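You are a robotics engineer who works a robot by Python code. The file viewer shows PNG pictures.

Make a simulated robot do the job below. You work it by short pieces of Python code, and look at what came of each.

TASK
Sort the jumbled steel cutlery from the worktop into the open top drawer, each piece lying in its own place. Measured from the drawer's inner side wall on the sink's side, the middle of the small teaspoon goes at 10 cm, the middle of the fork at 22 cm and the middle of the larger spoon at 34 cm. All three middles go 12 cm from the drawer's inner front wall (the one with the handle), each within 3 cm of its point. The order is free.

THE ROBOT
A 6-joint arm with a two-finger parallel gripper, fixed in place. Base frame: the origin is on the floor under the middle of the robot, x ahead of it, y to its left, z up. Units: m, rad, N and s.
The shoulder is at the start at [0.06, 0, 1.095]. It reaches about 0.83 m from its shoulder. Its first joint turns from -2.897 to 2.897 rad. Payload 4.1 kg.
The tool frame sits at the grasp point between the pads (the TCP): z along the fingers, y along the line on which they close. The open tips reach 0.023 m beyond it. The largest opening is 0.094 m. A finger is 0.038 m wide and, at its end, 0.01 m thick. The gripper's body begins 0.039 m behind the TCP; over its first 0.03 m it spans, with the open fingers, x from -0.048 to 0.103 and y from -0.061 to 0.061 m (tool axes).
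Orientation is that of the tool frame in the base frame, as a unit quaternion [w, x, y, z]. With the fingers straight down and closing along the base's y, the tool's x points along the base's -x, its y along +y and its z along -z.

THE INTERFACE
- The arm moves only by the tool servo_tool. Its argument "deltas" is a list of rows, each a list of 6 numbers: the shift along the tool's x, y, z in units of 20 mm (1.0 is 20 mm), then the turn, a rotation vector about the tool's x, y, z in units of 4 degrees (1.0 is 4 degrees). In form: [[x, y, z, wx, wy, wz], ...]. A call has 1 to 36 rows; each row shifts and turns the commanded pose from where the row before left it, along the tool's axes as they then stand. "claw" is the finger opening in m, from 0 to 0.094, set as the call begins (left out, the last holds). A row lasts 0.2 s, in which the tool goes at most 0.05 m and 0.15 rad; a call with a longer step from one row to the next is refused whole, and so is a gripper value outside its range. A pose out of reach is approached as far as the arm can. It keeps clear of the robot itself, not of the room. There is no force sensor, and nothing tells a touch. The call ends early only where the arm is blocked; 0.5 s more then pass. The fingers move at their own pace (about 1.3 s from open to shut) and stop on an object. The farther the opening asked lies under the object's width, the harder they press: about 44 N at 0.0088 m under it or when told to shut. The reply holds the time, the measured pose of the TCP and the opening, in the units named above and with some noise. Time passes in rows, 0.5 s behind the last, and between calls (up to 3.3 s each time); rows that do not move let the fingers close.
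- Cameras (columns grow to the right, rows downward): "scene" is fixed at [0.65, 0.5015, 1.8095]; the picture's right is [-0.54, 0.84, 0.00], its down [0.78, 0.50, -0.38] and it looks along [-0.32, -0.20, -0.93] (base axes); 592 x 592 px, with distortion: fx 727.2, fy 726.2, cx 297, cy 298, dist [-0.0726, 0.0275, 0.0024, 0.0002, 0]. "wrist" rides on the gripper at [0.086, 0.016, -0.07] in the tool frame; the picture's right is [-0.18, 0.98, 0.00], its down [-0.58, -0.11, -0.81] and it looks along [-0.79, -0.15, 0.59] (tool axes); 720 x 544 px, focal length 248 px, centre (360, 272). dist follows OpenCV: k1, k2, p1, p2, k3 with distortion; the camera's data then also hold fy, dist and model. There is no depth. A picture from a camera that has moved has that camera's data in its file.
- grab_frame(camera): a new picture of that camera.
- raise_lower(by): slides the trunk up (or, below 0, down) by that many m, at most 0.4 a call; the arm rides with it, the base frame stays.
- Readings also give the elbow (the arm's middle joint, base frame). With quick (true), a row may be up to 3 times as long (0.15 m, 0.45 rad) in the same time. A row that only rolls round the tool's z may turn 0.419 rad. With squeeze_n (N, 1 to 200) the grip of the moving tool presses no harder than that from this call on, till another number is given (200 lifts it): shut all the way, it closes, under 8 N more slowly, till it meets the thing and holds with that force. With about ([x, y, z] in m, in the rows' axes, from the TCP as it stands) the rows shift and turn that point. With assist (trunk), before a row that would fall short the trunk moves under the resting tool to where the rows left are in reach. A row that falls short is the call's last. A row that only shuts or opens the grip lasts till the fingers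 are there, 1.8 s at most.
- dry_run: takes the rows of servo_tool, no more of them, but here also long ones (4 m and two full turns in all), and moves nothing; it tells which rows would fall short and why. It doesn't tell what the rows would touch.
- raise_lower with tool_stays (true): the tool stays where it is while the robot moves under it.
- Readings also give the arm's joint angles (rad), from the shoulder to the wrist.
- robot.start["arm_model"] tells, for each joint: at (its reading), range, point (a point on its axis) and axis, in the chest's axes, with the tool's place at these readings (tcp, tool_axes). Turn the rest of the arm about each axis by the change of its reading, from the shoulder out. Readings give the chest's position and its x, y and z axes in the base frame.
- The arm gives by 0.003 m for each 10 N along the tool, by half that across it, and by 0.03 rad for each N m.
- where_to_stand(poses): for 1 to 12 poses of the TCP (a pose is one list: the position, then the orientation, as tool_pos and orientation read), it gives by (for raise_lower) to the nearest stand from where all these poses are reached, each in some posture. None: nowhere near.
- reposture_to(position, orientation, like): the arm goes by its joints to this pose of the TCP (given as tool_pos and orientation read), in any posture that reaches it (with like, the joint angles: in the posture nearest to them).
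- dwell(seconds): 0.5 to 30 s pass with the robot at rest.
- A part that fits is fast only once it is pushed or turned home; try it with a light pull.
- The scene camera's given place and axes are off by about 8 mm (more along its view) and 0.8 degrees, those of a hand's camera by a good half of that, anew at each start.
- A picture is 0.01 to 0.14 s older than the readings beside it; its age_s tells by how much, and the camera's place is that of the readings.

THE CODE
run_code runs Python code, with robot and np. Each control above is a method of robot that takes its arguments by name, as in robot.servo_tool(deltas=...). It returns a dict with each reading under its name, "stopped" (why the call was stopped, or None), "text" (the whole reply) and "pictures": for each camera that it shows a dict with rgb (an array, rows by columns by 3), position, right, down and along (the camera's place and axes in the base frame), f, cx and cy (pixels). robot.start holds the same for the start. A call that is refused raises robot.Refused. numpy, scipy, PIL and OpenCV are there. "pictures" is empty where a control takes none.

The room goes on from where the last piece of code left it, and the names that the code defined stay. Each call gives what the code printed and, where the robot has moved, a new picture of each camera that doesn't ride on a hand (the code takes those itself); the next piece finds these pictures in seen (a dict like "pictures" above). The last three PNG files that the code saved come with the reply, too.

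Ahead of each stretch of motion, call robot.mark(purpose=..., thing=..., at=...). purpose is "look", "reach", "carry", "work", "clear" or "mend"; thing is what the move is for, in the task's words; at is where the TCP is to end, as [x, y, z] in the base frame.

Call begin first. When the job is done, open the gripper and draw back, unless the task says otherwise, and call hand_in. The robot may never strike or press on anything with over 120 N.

Request:
begin()

```text
The code runs in /workdir/runs/start0.
t: 0.0
tool_pos: [0.2221, 0.332, 1.1824]
orientation: [0.0, 0.001, 1.0, 0.001]
width: 0.0943
joint angles: [-1.117, -0.012, 0.0, 1.833, 0.0, 1.321, 1.117]
elbow: [0.0755, 0.0307, 1.4064]
trunk travel left (down, up): [-0.525, 0.065]
chest position: [-0.0007, -0.0001, 1.0948]
chest axes: [[1.0, -0.0002, 0.0], [0.0002, 1.0, -0.0001], [0.0, 0.0001, 1.0]]
at 0 s; pictures: scene
```

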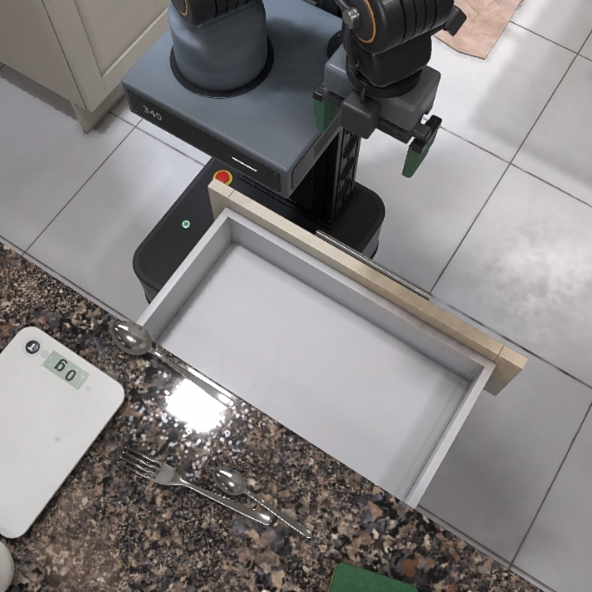

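```python
import pprint, cv2
from PIL import Image
s=robot.start
for k,v in s.items():
    if k!='pictures': print(k, v)
for k,v in s['pictures'].items():
    print(k,{a:(b if a!='rgb' else b.shape) for a,b in v.items()})
sc0=s['pictures']['scene']
Image.fromarray(sc0['rgb']).resize((1480,1480),Image.LANCZOS).save('s0.png')
w=robot.grab_frame(camera='wrist')
print(w['text'])
w0=w['pictures']['wrist']
print({a:(b if a!='rgb' else b.shape) for a,b in w0.items()})
Image.fromarray(w0['rgb']).resize((1440,1088),Image.LANCZOS).save('w0.png')
```

```text
stopped None
text t: 0.0
tool_pos: [0.2221, 0.332, 1.1824]
orientation: [0.0, 0.001, 1.0, 0.001]
width: 0.0943
joint angles: [-1.117, -0.012, 0.0, 1.833, 0.0, 1.321, 1.117]
elbow: [0.0755, 0.0307, 1.4064]
trunk travel left (down, up): [-0.525, 0.065]
chest position: [-0.0007, -0.0001, 1.0948]
chest axes: [[1.0, -0.0002, 0.0], [0.0002, 1.0, -0.0001], [0.0, 0.0001, 1.0]]
t 0.0
tool_pos [0.2221, 0.332, 1.1824]
orientation [0.0, 0.001, 1.0, 0.001]
width 0.0943
joint angles [-1.117, -0.012, 0.0, 1.833, 0.0, 1.321, 1.117]
elbow [0.0755, 0.0307, 1.4064]
trunk travel left (down, up) [-0.525, 0.065]
chest position [-0.0007, -0.0001, 1.0948]
chest axes [[1.0, -0.0002, 0.0], [0.0002, 1.0, -0.0001], [0.0, 0.0001, 1.0]]
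arm_model {'at': [-1.11753, -0.01309, 0.0, 1.83312, 0.0, 1.32156, 1.11771], 'range': [[-2.86234, 2.86234], [-1.46608, 2.05949], [0.0, 0.0], [0.03491, 2.56563], [-2.86234, 2.86234], [-2.00713, 2.00713], [-3.00197, 3.00197]], 'point': [[0.06, -0.0001, -0.1608], [0.06, -0.0001, 0.0001], [0.0595, -0.0012, 0.0937], [0.0741, 0.0287, 0.3127], [0.1238, 0.1307, 0.3212], [0.221, 0.3302, 0.2647], [0.221, 0.3303, 0.1947]], 'axis': [[0.0, 0.0001, -1.0], [-0.899, 0.4379, 0.0001], [0.0, 0.0, 0.0], [-0.899, 0.4379, 0.0001], [0.4244, 0.8713, -0.2465], [-0.899, 0.4379, 0.0001], [0.0, 0.0002, -1.0]], 'slides': [False, False, False, False, False, False, False], 'tcp': [0.221, 0.3303, 0.0877], 'tool_axes': [[-1.0, 0.0001, 0.0], [0.0001, 1.0, 0.0002], [0.0, 0.0002, -1.0]]}
scene {'position': array([0.65  , 0.5015, 1.8095]), 'right': array([-0.5407,  0.8412,  0.    ]), 'down': array([ 0.7796,  0.5011, -0.3758]), 'along': array([-0.3161, -0.2032, -0.9267]), 'f': 727.2, 'cx': 297.0, 'cy': 298.0, 'fy': 726.2, 'dist': array([-0.0726,  0.0275,  0.0024,  0.0002,  0.    ]), 'model': 'radial', 'age_s': 0.114, 'rgb': (592, 592, 3)}
wrist {'position': array([0.136 , 0.3457, 1.2519]), 'right': array([ 1.842e-01,  9.828e-01, -5.000e-04]), 'down': array([ 0.5814, -0.1085,  0.8063]), 'along': array([ 0.7925, -0.1488, -0.5914]), 'f': 248.2, 'cx': 360.0, 'cy': 272.0, 'age_s': 0.106, 'rgb': (544, 720, 3)}
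taken
{'position': array([0.136 , 0.3457, 1.2519]), 'right': array([ 1.842e-01,  9.828e-01, -5.000e-04]), 'down': array([ 0.5814, -0.1085,  0.8063]), 'along': array([ 0.7925, -0.1488, -0.5914]), 'f': 248.2, 'cx': 360.0, 'cy': 272.0, 'age_s': 0.106, 'rgb': (544, 720, 3)}
at 0 s; pictures: s0.png, w0.png
```

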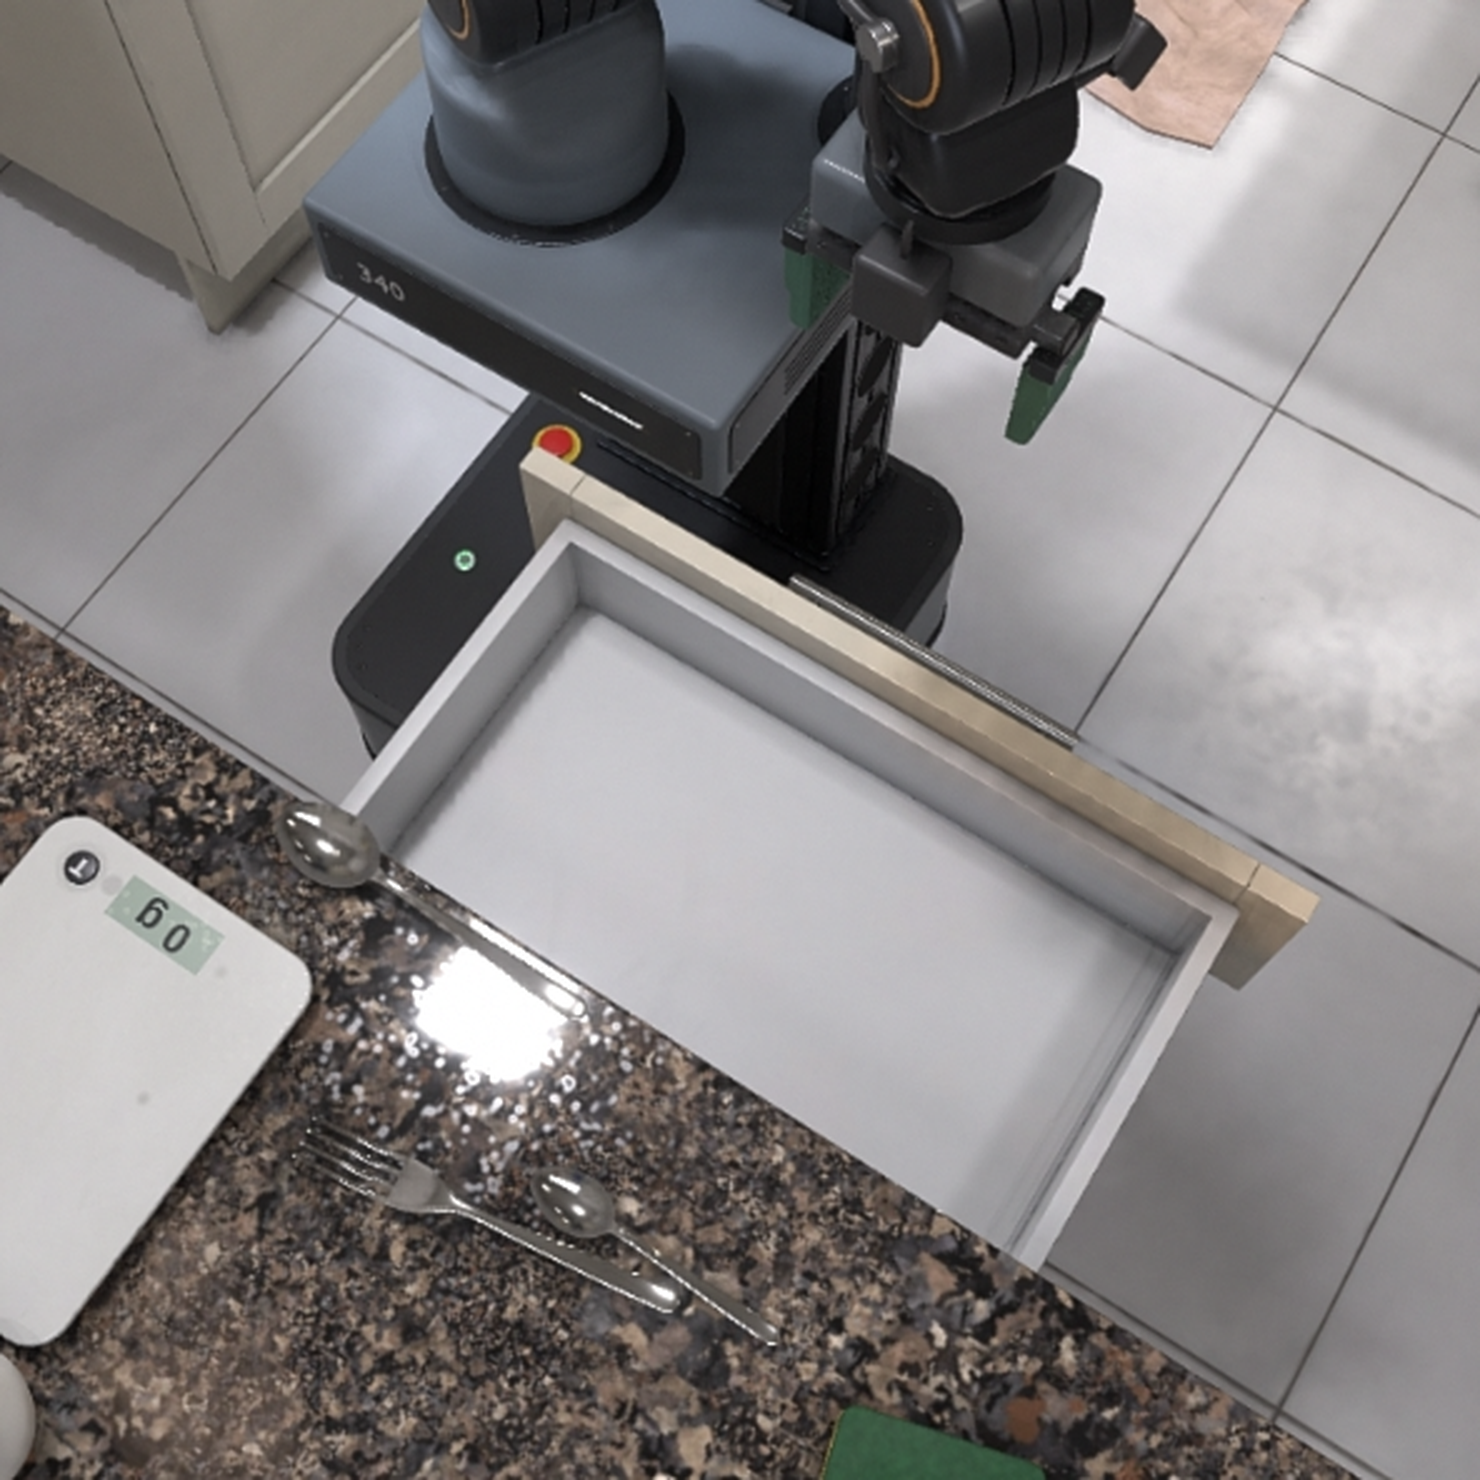

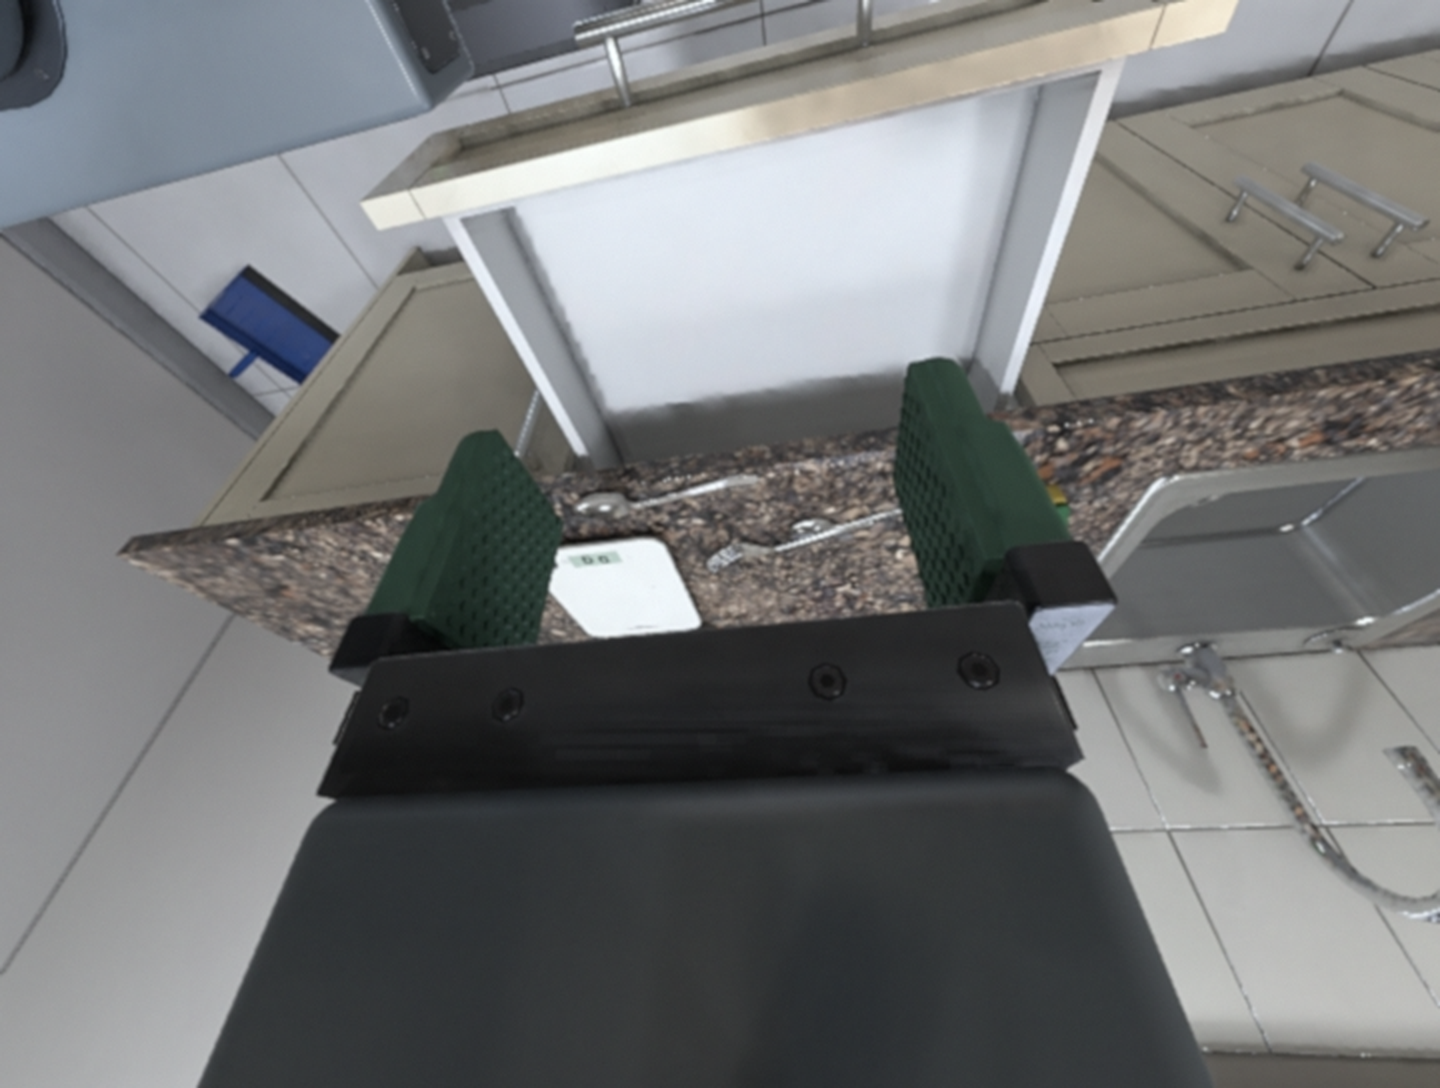

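```python
from scipy.spatial.transform import Rotation as Rot
from PIL import ImageDraw
def ray(c,u,v):
    if 'dist' in c:
        K=np.array([[c['f'],0,c['cx']],[0,c.get('fy',c['f']),c['cy']],[0,0,1]])
        p=cv2.undistortPoints(np.array([[[u,v]]],float),K,np.array(c['dist'],float))[0,0]
    else: p=np.array([(u-c['cx'])/c['f'],(v-c['cy'])/c['f']])
    d=c['right']*p[0]+c['down']*p[1]+c['along']
    return np.array(c['position']),d/np.linalg.norm(d)
def onz(c,u,v,z):
    o,d=ray(c,u,v); return o+d*(z-o[2])/d[2]
def proj(c,P):
    P=np.atleast_2d(P)-c['position']
    x=P@c['right']/(P@c['along']); y=P@c['down']/(P@c['along'])
    if 'dist' in c:
        k1,k2,p1,p2,k3=c['dist']; r2=x*x+y*y; r=1+k1*r2+k2*r2*r2+k3*r2**3
        x,y=x*r+2*p1*x*y+p2*(r2+2*x*x), y*r+p1*(r2+2*y*y)+2*p2*x*y
    return np.stack([c['f']*x+c['cx'],c.get('fy',c['f'])*y+c['cy']],1)
def tri(obs):
    A=np.zeros((3,3));b=np.zeros(3);R=[]
    for c,u,v in obs:
        o,d=ray(c,u,v);M=np.eye(3)-np.outer(d,d);A+=M;b+=M@o;R.append((o,M))
    P=np.linalg.solve(A,b)
    return P,[float(np.linalg.norm(M@(P-o))) for o,M in R]
def crop(c,box,s,name,grid=20,pts=None):
    x0,y0,x1,y1=box
    im=Image.fromarray(c['rgb']).crop(box).resize(((x1-x0)*s,(y1-y0)*s),Image.BICUBIC)
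    d=ImageDraw.Draw(im)
    if grid:
        for x in range((x0//grid+1)*grid,x1,grid):
            X=(x-x0+.5)*s; d.line([X,0,X,10],fill='yellow'); d.text((X+2,10),str(x),fill='yellow')
        for y in range((y0//grid+1)*grid,y1,grid):
            Y=(y-y0+.5)*s; d.line([0,Y,10,Y],fill='yellow'); d.text((12,Y-4),str(y),fill='yellow')
    if pts is not None:
        for u,v in pts:
            X=(u-x0+.5)*s;Y=(v-y0+.5)*s
            d.line([X-5,Y,X+5,Y],fill='red');d.line([X,Y-5,X,Y+5],fill='red')
    im.save(name)
crop(sc0,(90,300,330,560),6,'a.png')
crop(w0,(260,210,480,330),7,'b.png')
crop(w0,(160,0,640,240),3,'c.png')
```

```text
at 0 s; pictures: a.png, b.png, c.png
```

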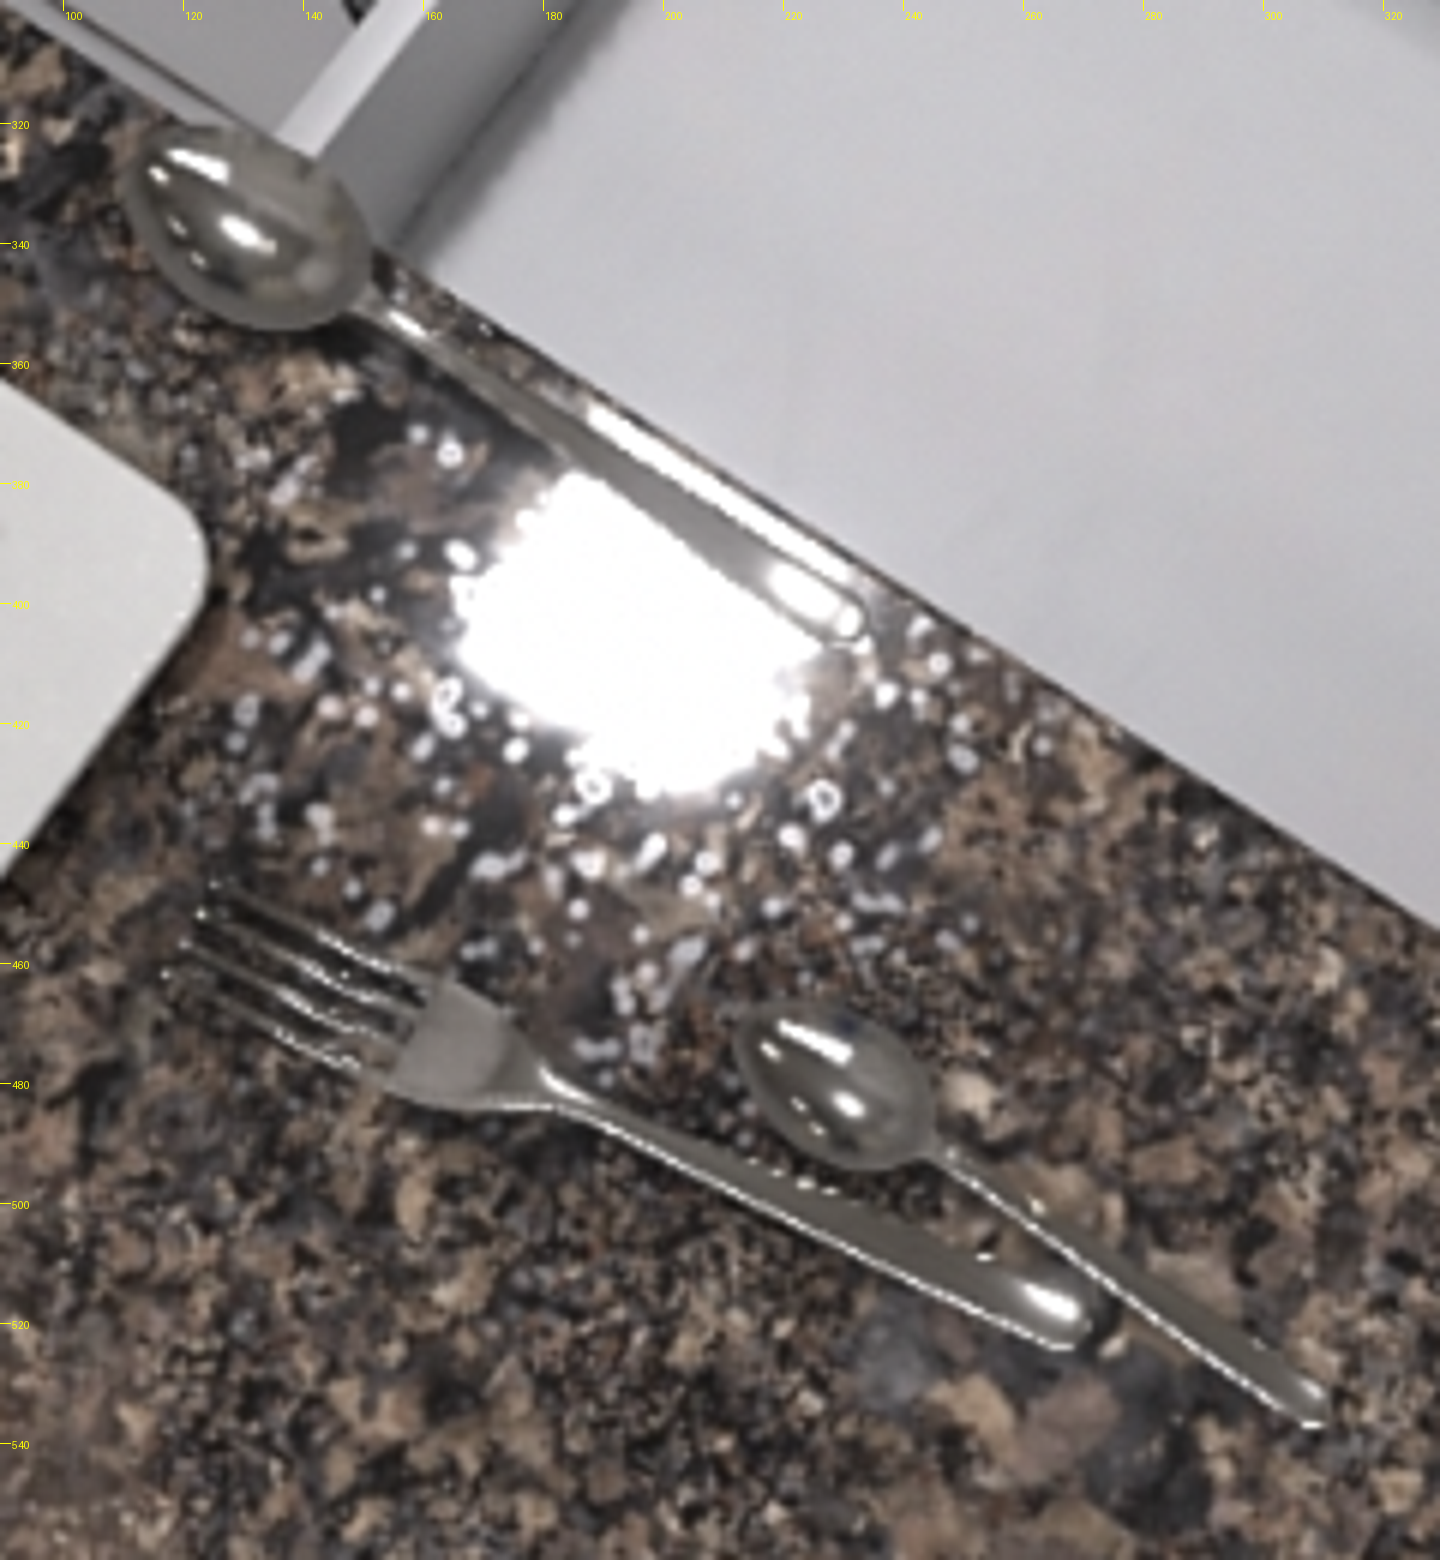

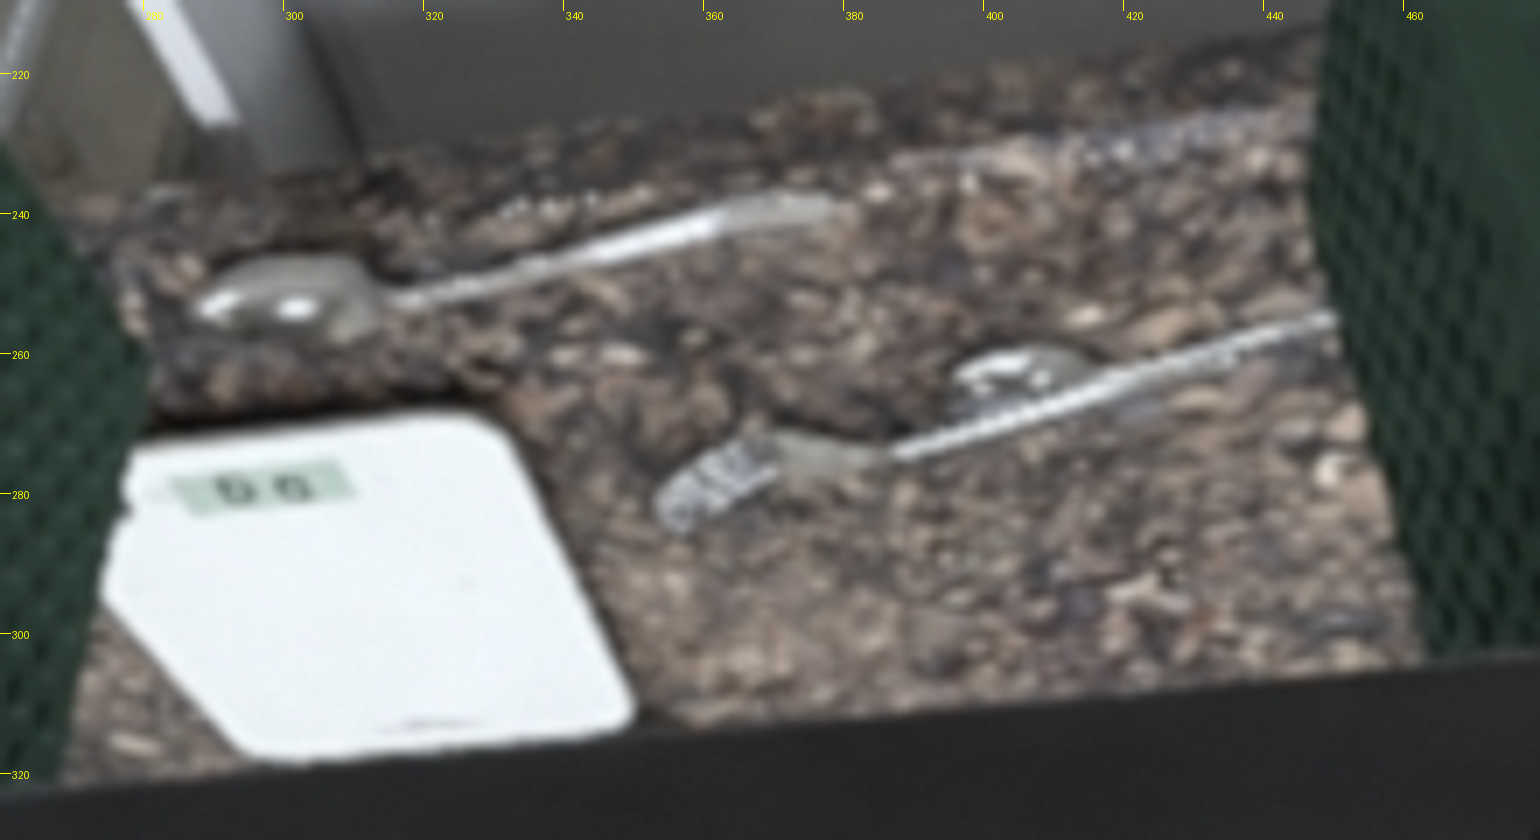

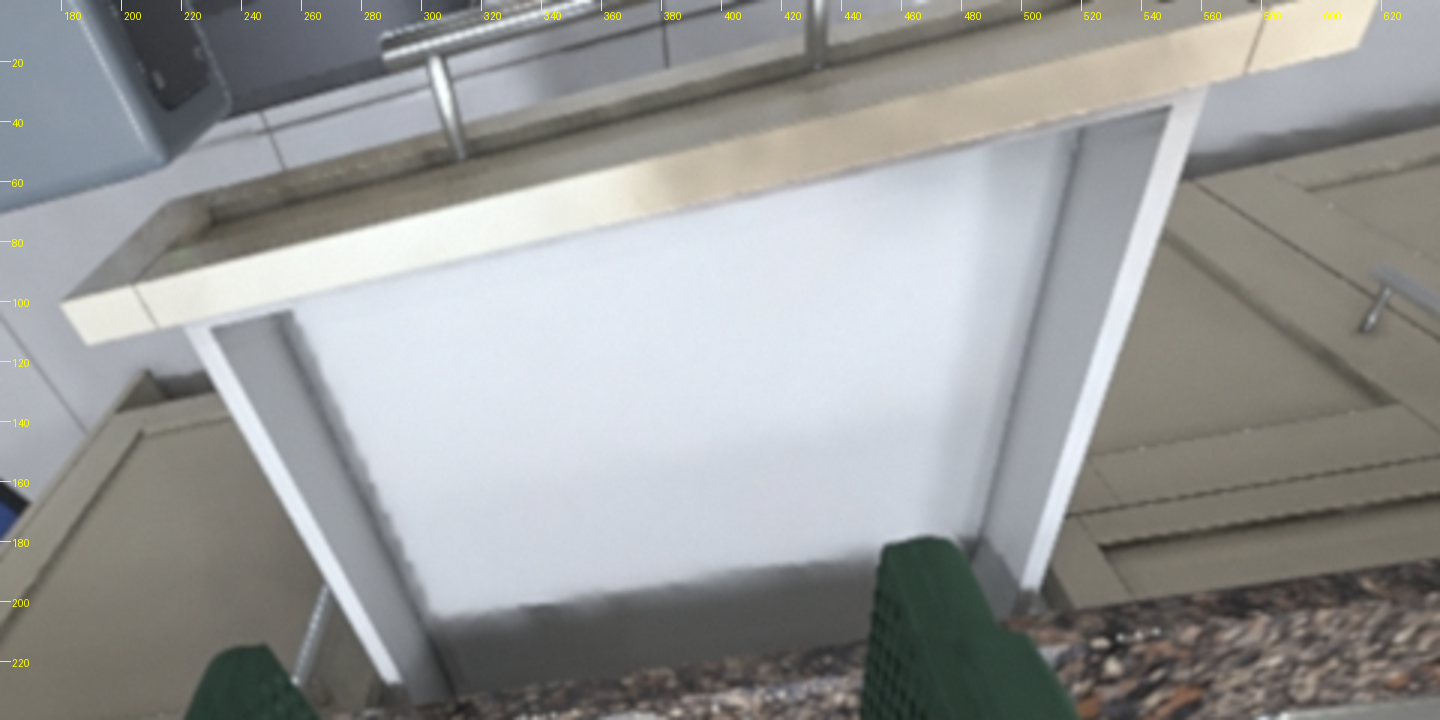

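```python
def S(x,y): return (x/2.5-.5,y/2.5-.5)
pairs={
'front_R_outer':(S(536,447),(180,100.5)),
'front_R_inner':(S(521,465),(188.5,114.3)),
'front_L_inner':(S(1308,921),(612,15)),
'seam_R_outer':(S(585,474),(204,94.5)),
'seam_R_inner':(S(571,492),(212,108.5)),
'seam_L_inner':(S(1246,887),(575,23.5)),
'box_R_in':(S(572,541),(230,108.5)),
'box_L_in':(S(1212,917),(549.5,35)),
'bigtip':((110.5,325),(286.5,254)),
'bigend':((233.5,404.5),(378.5,238.5)),
'forktip':((120.5,454),(354.5,283)),
'teatip':((212.5,470.5),(395.5,263.5)),
'disp1':(S(137,876),(283.5,277.5)),
'disp2':(S(226,934),(307.3,275)),
'disp3':(S(198,976),(310.7,280.5)),
'disp4':(S(104,913),(287.5,283.5)),
}
for k,(a,b) in pairs.items():
    P,e=tri([(sc0,*a),(w0,*b)]);print(k,P.round(4),np.round(e,4))
crop(sc0,(190,165,310,285),10,'a.png',10)
crop(sc0,(420,320,540,440),10,'b.png',10)
```

```text
front_R_outer [0.2255 0.0762 0.8545] [0.0024 0.0024]
front_R_inner [0.2421 0.0773 0.8575] [0.0024 0.0024]
front_L_inner [0.2422 0.6105 0.8553] [0.0025 0.0025]
seam_R_outer [0.2252 0.1128 0.8538] [0.0017 0.0017]
seam_R_inner [0.2416 0.1142 0.8571] [0.0017 0.0017]
seam_L_inner [0.2426 0.5732 0.8545] [0.0031 0.0031]
box_R_in [0.2556 0.1213 0.8236] [0.0014 0.0014]
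box_L_in [0.2562 0.5665 0.8221] [0.0019 0.0019]
bigtip [0.5078 0.1152 0.9047] [0.0003 0.0003]
bigend [0.5063 0.3136 0.8959] [0.0012 0.0012]
forktip [0.6361 0.2359 0.9112] [0.0021 0.0021]
teatip [0.5896 0.341  0.9009] [0.0022 0.0022]
disp1 [0.5765 0.0787 0.9144] [0.0002 0.0002]
disp2 [0.5757 0.1383 0.9156] [0.0001 0.0001]
disp3 [0.6007 0.1385 0.914 ] [0.0011 0.0011]
disp4 [0.6015 0.0776 0.9151] [0. 0.]
at 0 s; pictures: a.png, b.png
```

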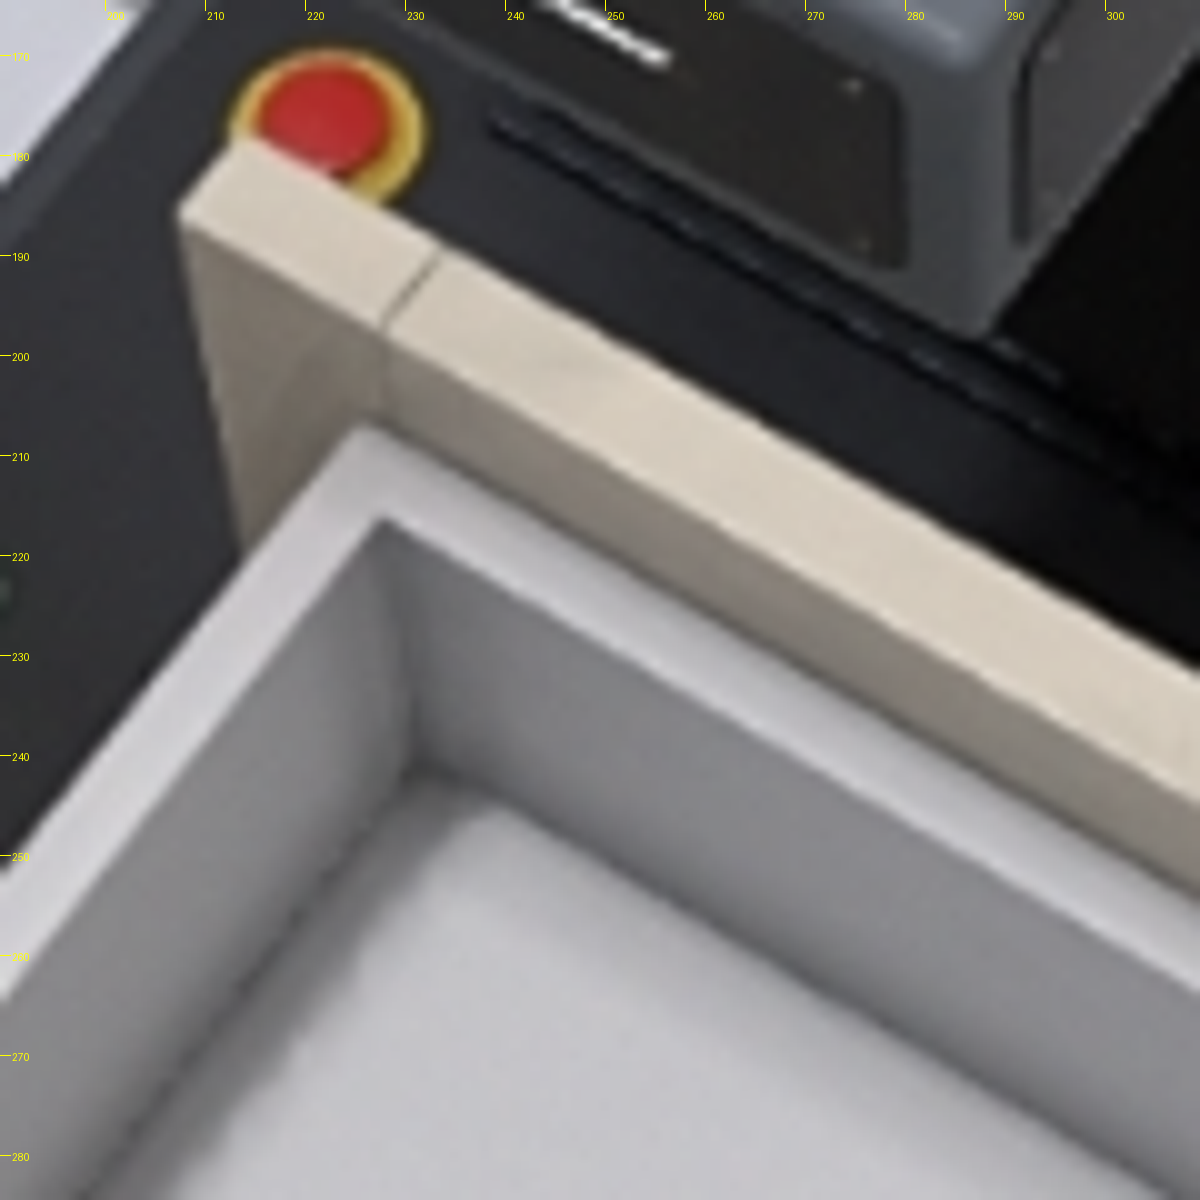

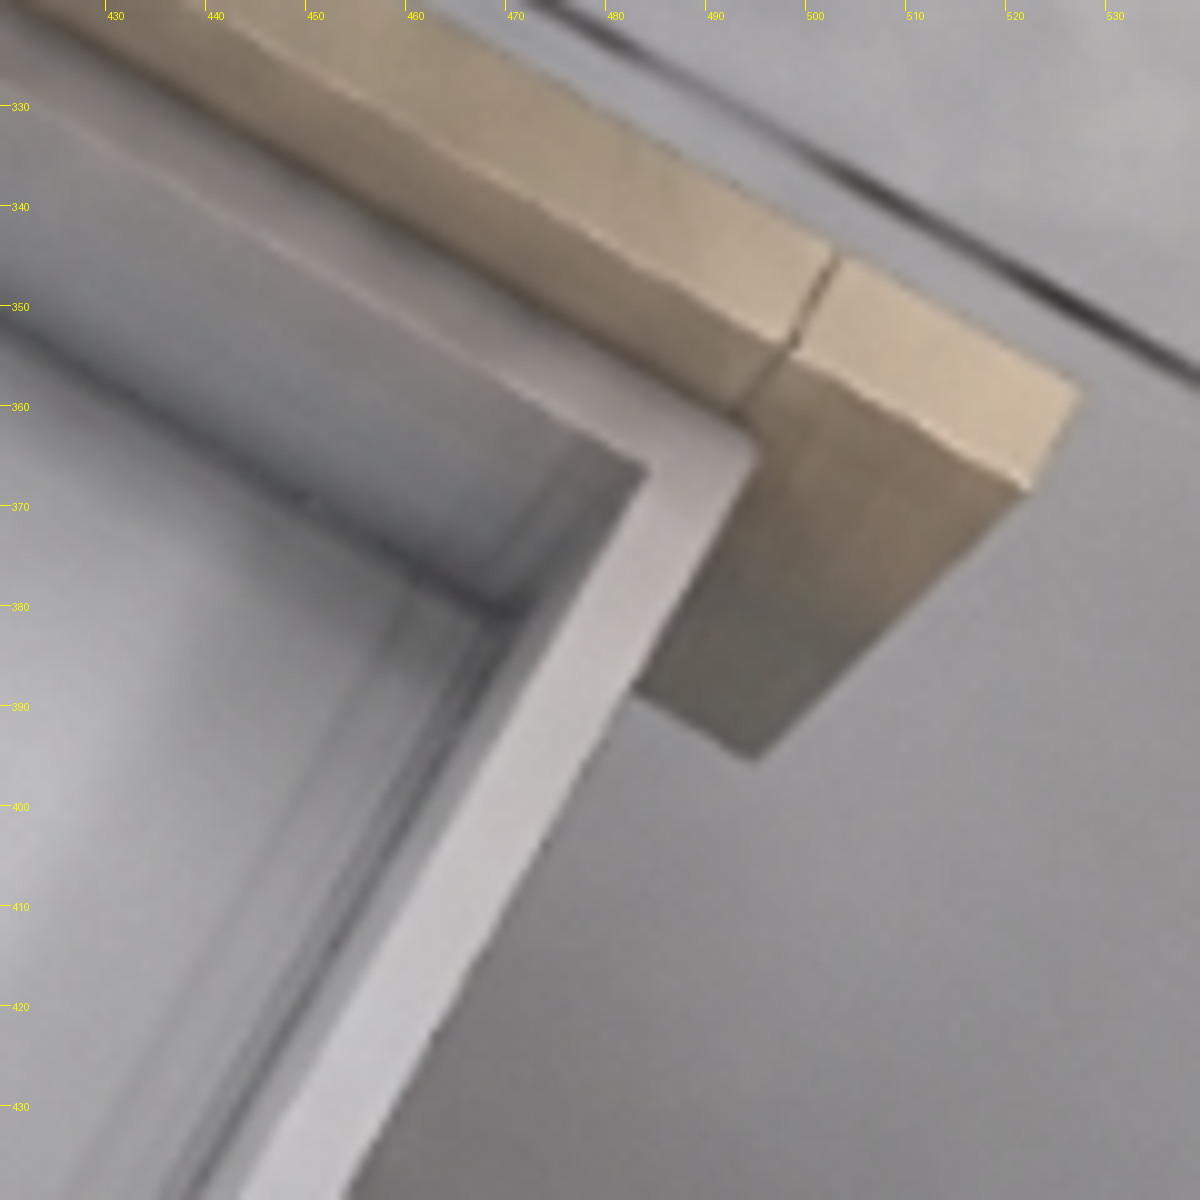

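```python
for top,bot in [((227.8,216.2),(230.8,241.5)),((484.3,366.2),(470.8,381))]:
    T=onz(sc0,*top,0.823)
    best=min([(np.linalg.norm(proj(sc0,[T[0],T[1],z])[0]-bot),z) for z in np.arange(.68,.82,.001)])
    print(T,best)
# floor edges seen in wrist
for uv in [(257,104),(309,230),(519.5,42),(485,180)]:
    print(uv,[onz(w0,*uv,z).round(3) for z in (0.74,0.75,0.76)])
def ortho(c,z,xr,yr,res,name,step=0.02,pts=None):
    # image: up = +x, left = +y
    xs=np.arange(xr[1],xr[0],-res); ys=np.arange(yr[1],yr[0],-res)
    Y,X=np.meshgrid(ys,xs)
    P=np.stack([X.ravel(),Y.ravel(),np.full(X.size,z)],1)
    uv=proj(c,P).reshape(X.shape+(2,)).astype(np.float32)
    im=Image.fromarray(cv2.remap(c['rgb'],uv[...,0],uv[...,1],cv2.INTER_CUBIC))
    d=ImageDraw.Draw(im)
    for x in np.arange(np.ceil(xr[0]/step)*step,xr[1],step):
        r=(xr[1]-x)/res; d.line([0,r,12,r],fill='yellow'); d.text((14,r-5),'%.2f'%x,fill='yellow')
    for y in np.arange(np.ceil(yr[0]/step)*step,yr[1],step):
        r=(yr[1]-y)/res; d.line([r,0,r,12],fill='yellow'); d.text((r-10,14),'%.2f'%y,fill='yellow')
    if pts is not None:
        for p in pts:
            X_=(yr[1]-p[1])/res;Y_=(xr[1]-p[0])/res
            d.line([X_-6,Y_,X_+6,Y_],fill='red');d.line([X_,Y_-6,X_,Y_+6],fill='red')
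    if name: im.save(name)
    return im
ortho(sc0,0.897,(0.44,0.72),(0.04,0.6),0.0004,'a.png')
for n,uv in dict(bigtip=(110.5,325),bigneck=(152,351),bigend=(233.5,404.5),forktip=(120.5,454),forkneck=(185,482.5),forkend=(270.5,521),teatip=(212.5,470.5),teaneck=(246,492),teaend=(310.5,535),edge1=(160,345),edge2=(320,449)).items():
    print(n,onz(sc0,*uv,0.897).round(4))
print(robot.dry_run.__doc__)
```

```text
[0.25665394 0.12216854 0.823     ] (np.float64(1.5873458418352653), np.float64(0.7370000000000001))
[0.25769241 0.56475261 0.823     ] (np.float64(0.9731530469165576), np.float64(0.7420000000000001))
(257, 104) [array([0.281, 0.128, 0.74 ]), array([0.278, 0.132, 0.75 ]), array([0.276, 0.137, 0.76 ])]
(309, 230) [array([0.598, 0.112, 0.74 ]), array([0.589, 0.116, 0.75 ]), array([0.58 , 0.121, 0.76 ])]
(519.5, 42) [array([0.278, 0.569, 0.74 ]), array([0.275, 0.564, 0.75 ]), array([0.273, 0.56 , 0.76 ])]
(485, 180) [array([0.521, 0.568, 0.74 ]), array([0.513, 0.563, 0.75 ]), array([0.506, 0.559, 0.76 ])]
bigtip [0.5067 0.1122 0.897 ]
bigneck [0.5056 0.1813 0.897 ]
bigend [0.5065 0.3126 0.897 ]
forktip [0.6358 0.2294 0.897 ]
forkneck [0.6201 0.3181 0.897 ]
forkend [0.6012 0.432  0.897 ]
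teatip [0.5896 0.3381 0.897 ]
teaneck [0.5887 0.3877 0.897 ]
teaend [0.5888 0.4814 0.897 ]
edge1 [0.4932 0.1852 0.897 ]
edge2 [0.4949 0.436  0.897 ]
None
at 0 s; pictures: a.png
```

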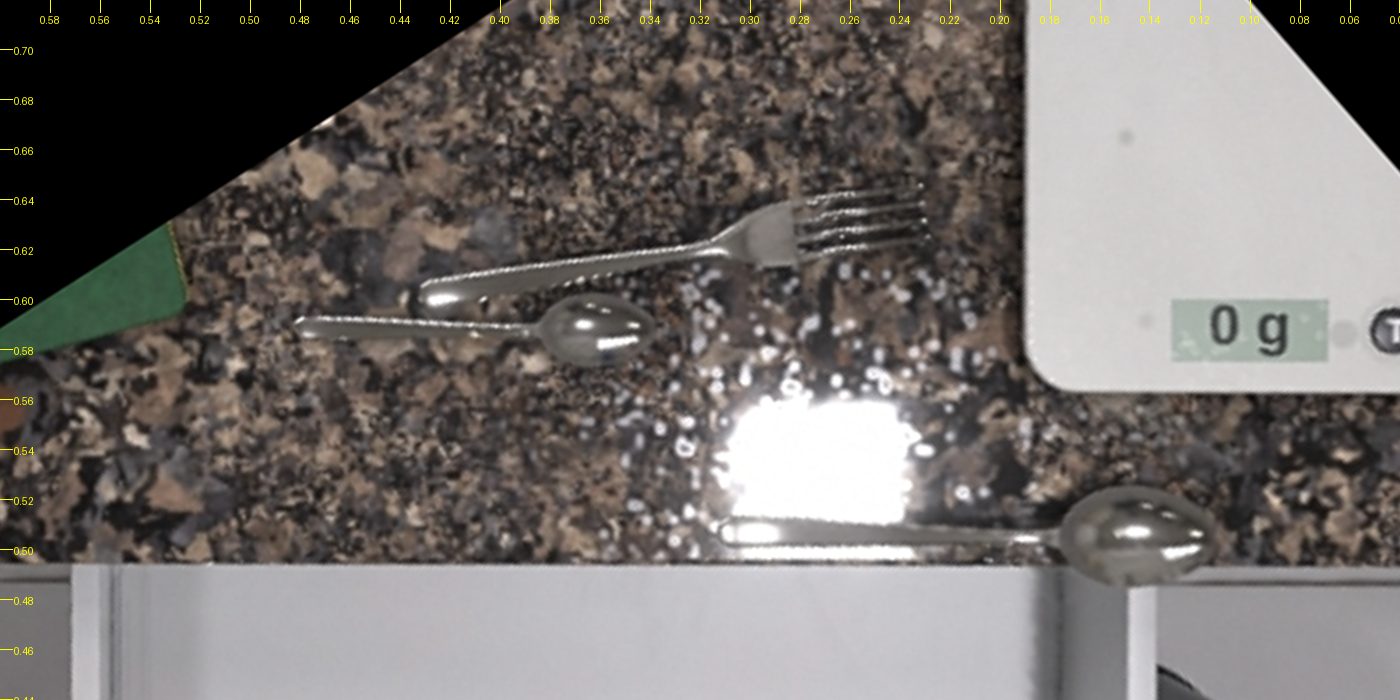

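```python
crop(sc0,(290,20,470,190),8,'a.png',10)
crop(w0,(150,160,570,420),4,'b.png',20)
def Rq(q): return Rot.from_quat([q[1],q[2],q[3],q[0]])
def qR(R): q=R.as_quat(); return [q[3],q[0],q[1],q[2]]
R0=Rq([0,0,1,0])
def ori(yaw,lean=0,side=0):
    # yaw (deg) about base z from the start orientation; lean>0: fingers swing toward tool +x
    return Rot.from_euler('z',yaw,degrees=True)*R0*Rot.from_euler('y',lean,degrees=True)*Rot.from_euler('x',side,degrees=True)
print(ori(-90,15).as_matrix().round(3))
for nm,p,o in [('big',[.506,.21,.918],ori(-90)),('fork0',[.618,.33,.918],ori(-80,0)),('fork10',[.618,.33,.918],ori(-80,10)),('tea0',[.589,.41,.918],ori(-90,0)),('tea10',[.589,.41,.918],ori(-90,10)),('tea15',[.589,.41,.918],ori(-90,15)),('tea20',[.589,.41,.918],ori(-90,20)),('pl1',[.376,.226,.77],ori(0)),('pl3',[.376,.466,.77],ori(0,15))]:
    try:
        r=robot.where_to_stand(poses=[list(p)+qR(o)]);print(nm,r['text'])
    except Exception as e: print(nm,e)
```

```text
[[-0.     1.    -0.   ]
 [ 0.966  0.     0.259]
 [ 0.259  0.    -0.966]]
big by: 0.0
fork0 by: None
fork10 by: None
tea0 by: None
tea10 by: None
tea15 by: None
tea20 by: None
pl1 by: 0.0
pl3 by: -0.1
at 0 s; pictures: scene, a.png, b.png
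```

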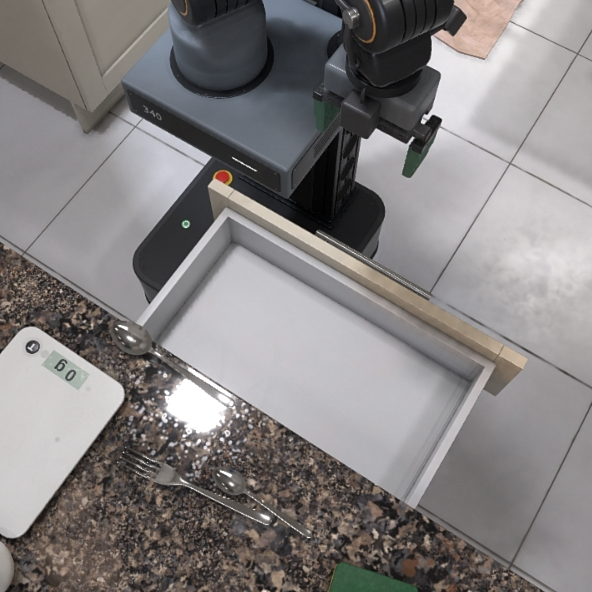

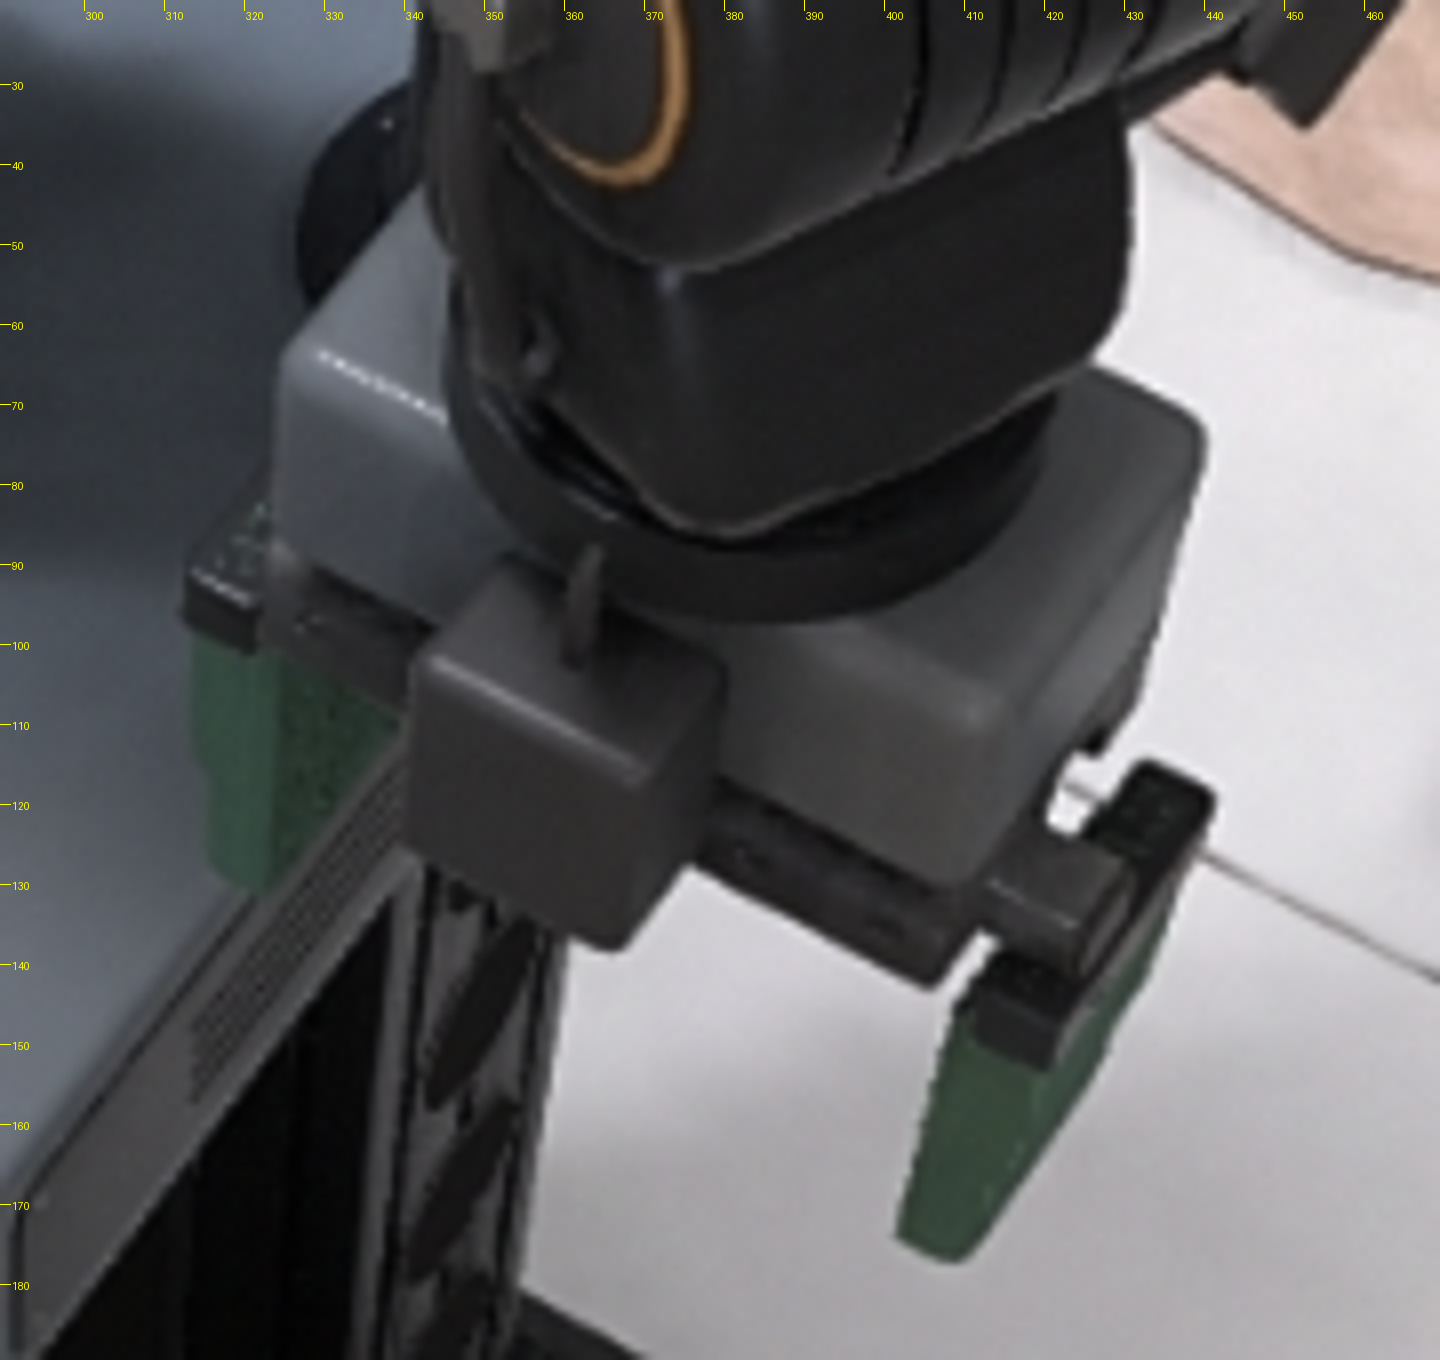

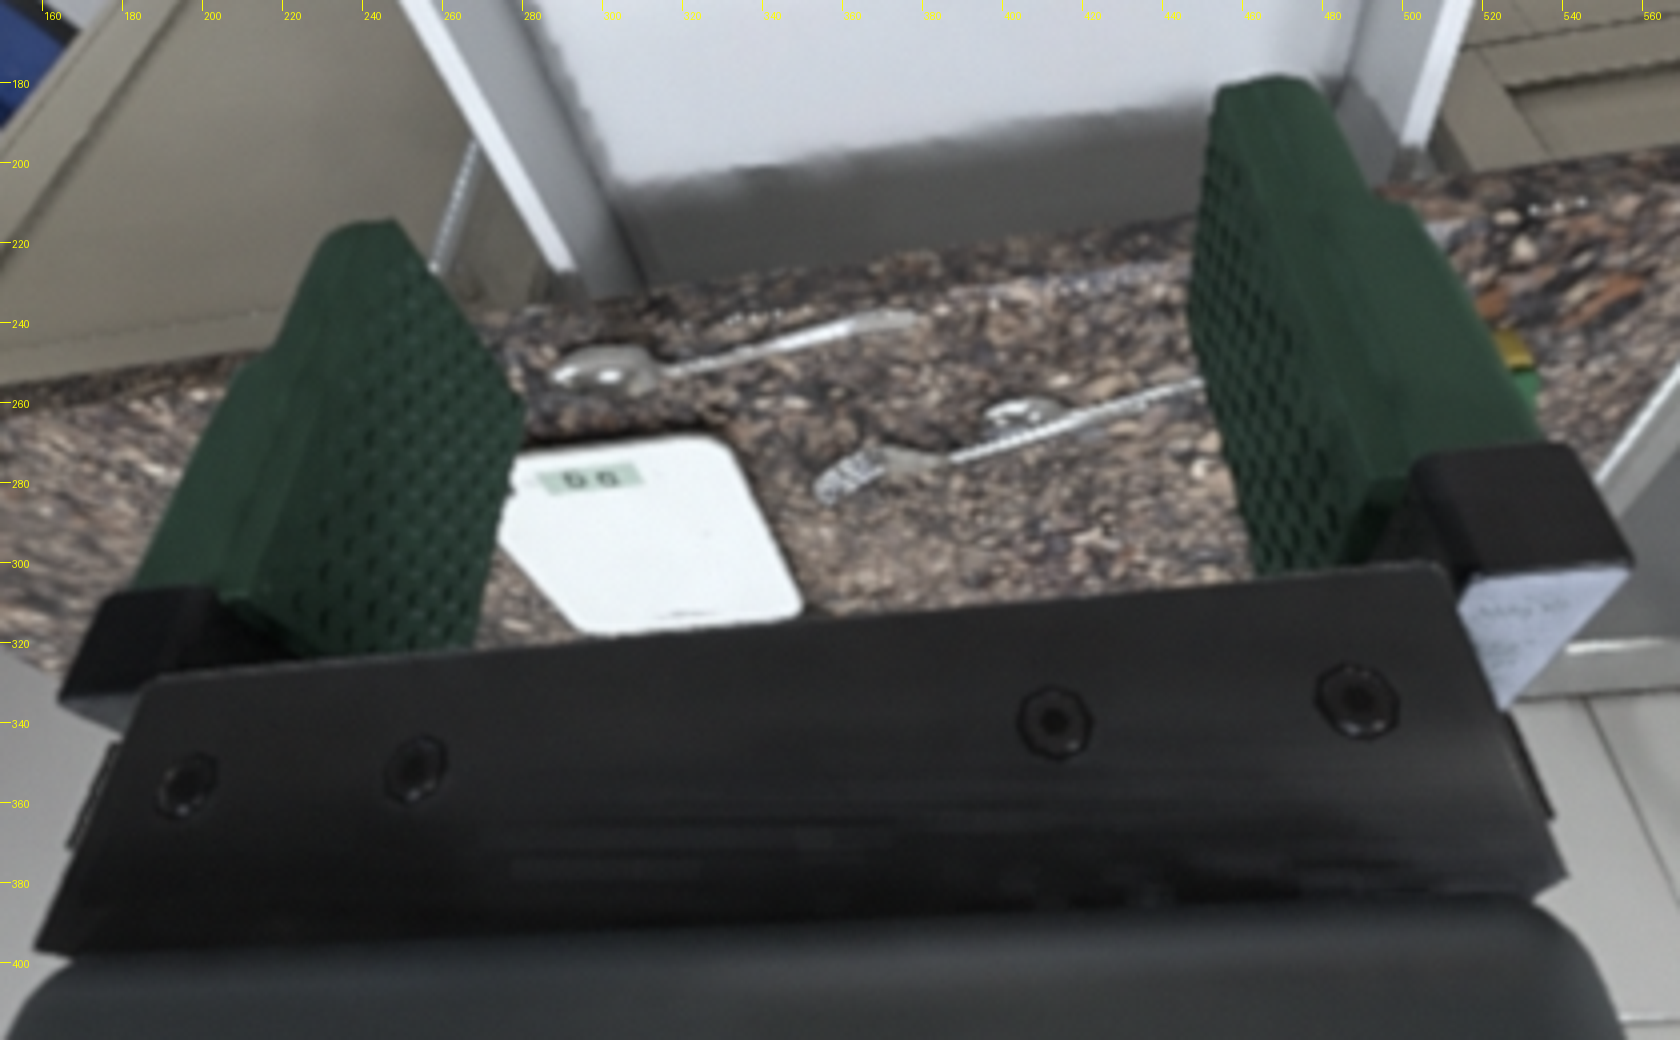

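```python
def pose(r): return np.array(r['tool_pos']),Rq(r['orientation'])
p0,Rt0=pose(w)
def camtool(c,p,R):
    Ri=R.inv()
    return dict(position=Ri.apply(c['position']-p),right=Ri.apply(c['right']),down=Ri.apply(c['down']),along=Ri.apply(c['along']),f=c['f'],cx=c['cx'],cy=c['cy'])
ct=camtool(w0,p0,Rt0);print(ct)
def ony(c,u,v,y):
    o,d=ray(c,u,v); return o+d*(y-o[1])/d[1]
for uv,y in [((248.3,214),-.047),((280.8,261),-.047),((453.5,181.5),.047),((446.3,236),.047),((268,321),-.047),((463,303),.047)]:
    print(uv,ony(ct,*uv,y).round(4))
for nm,p,yaw in [('fork',[.618,.33,.918],-80),('tea',[.589,.41,.918],-90)]:
  for lean in (0,10,20,25,30,35,40):
    out=[]
    for side in (0,-10,-20,-30,10,20):
        r=robot.where_to_stand(poses=[list(p)+qR(ori(yaw,lean,side))]); out.append(r['by'])
    print(nm,lean,out)
print(ori(-90,0,-10).as_matrix().round(2))
```

```text
Traceback (most recent call last):
  File "code6", line 3, in <module>
    p0,Rt0=pose(w)
           ~~~~^^^
  File "code6", line 2, in pose
    def pose(r): return np.array(r['tool_pos']),Rq(r['orientation'])
                                 ~^^^^^^^^^^^^
KeyError: 'tool_pos'
at 0 s; pictures: none, as the robot has not moved
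```

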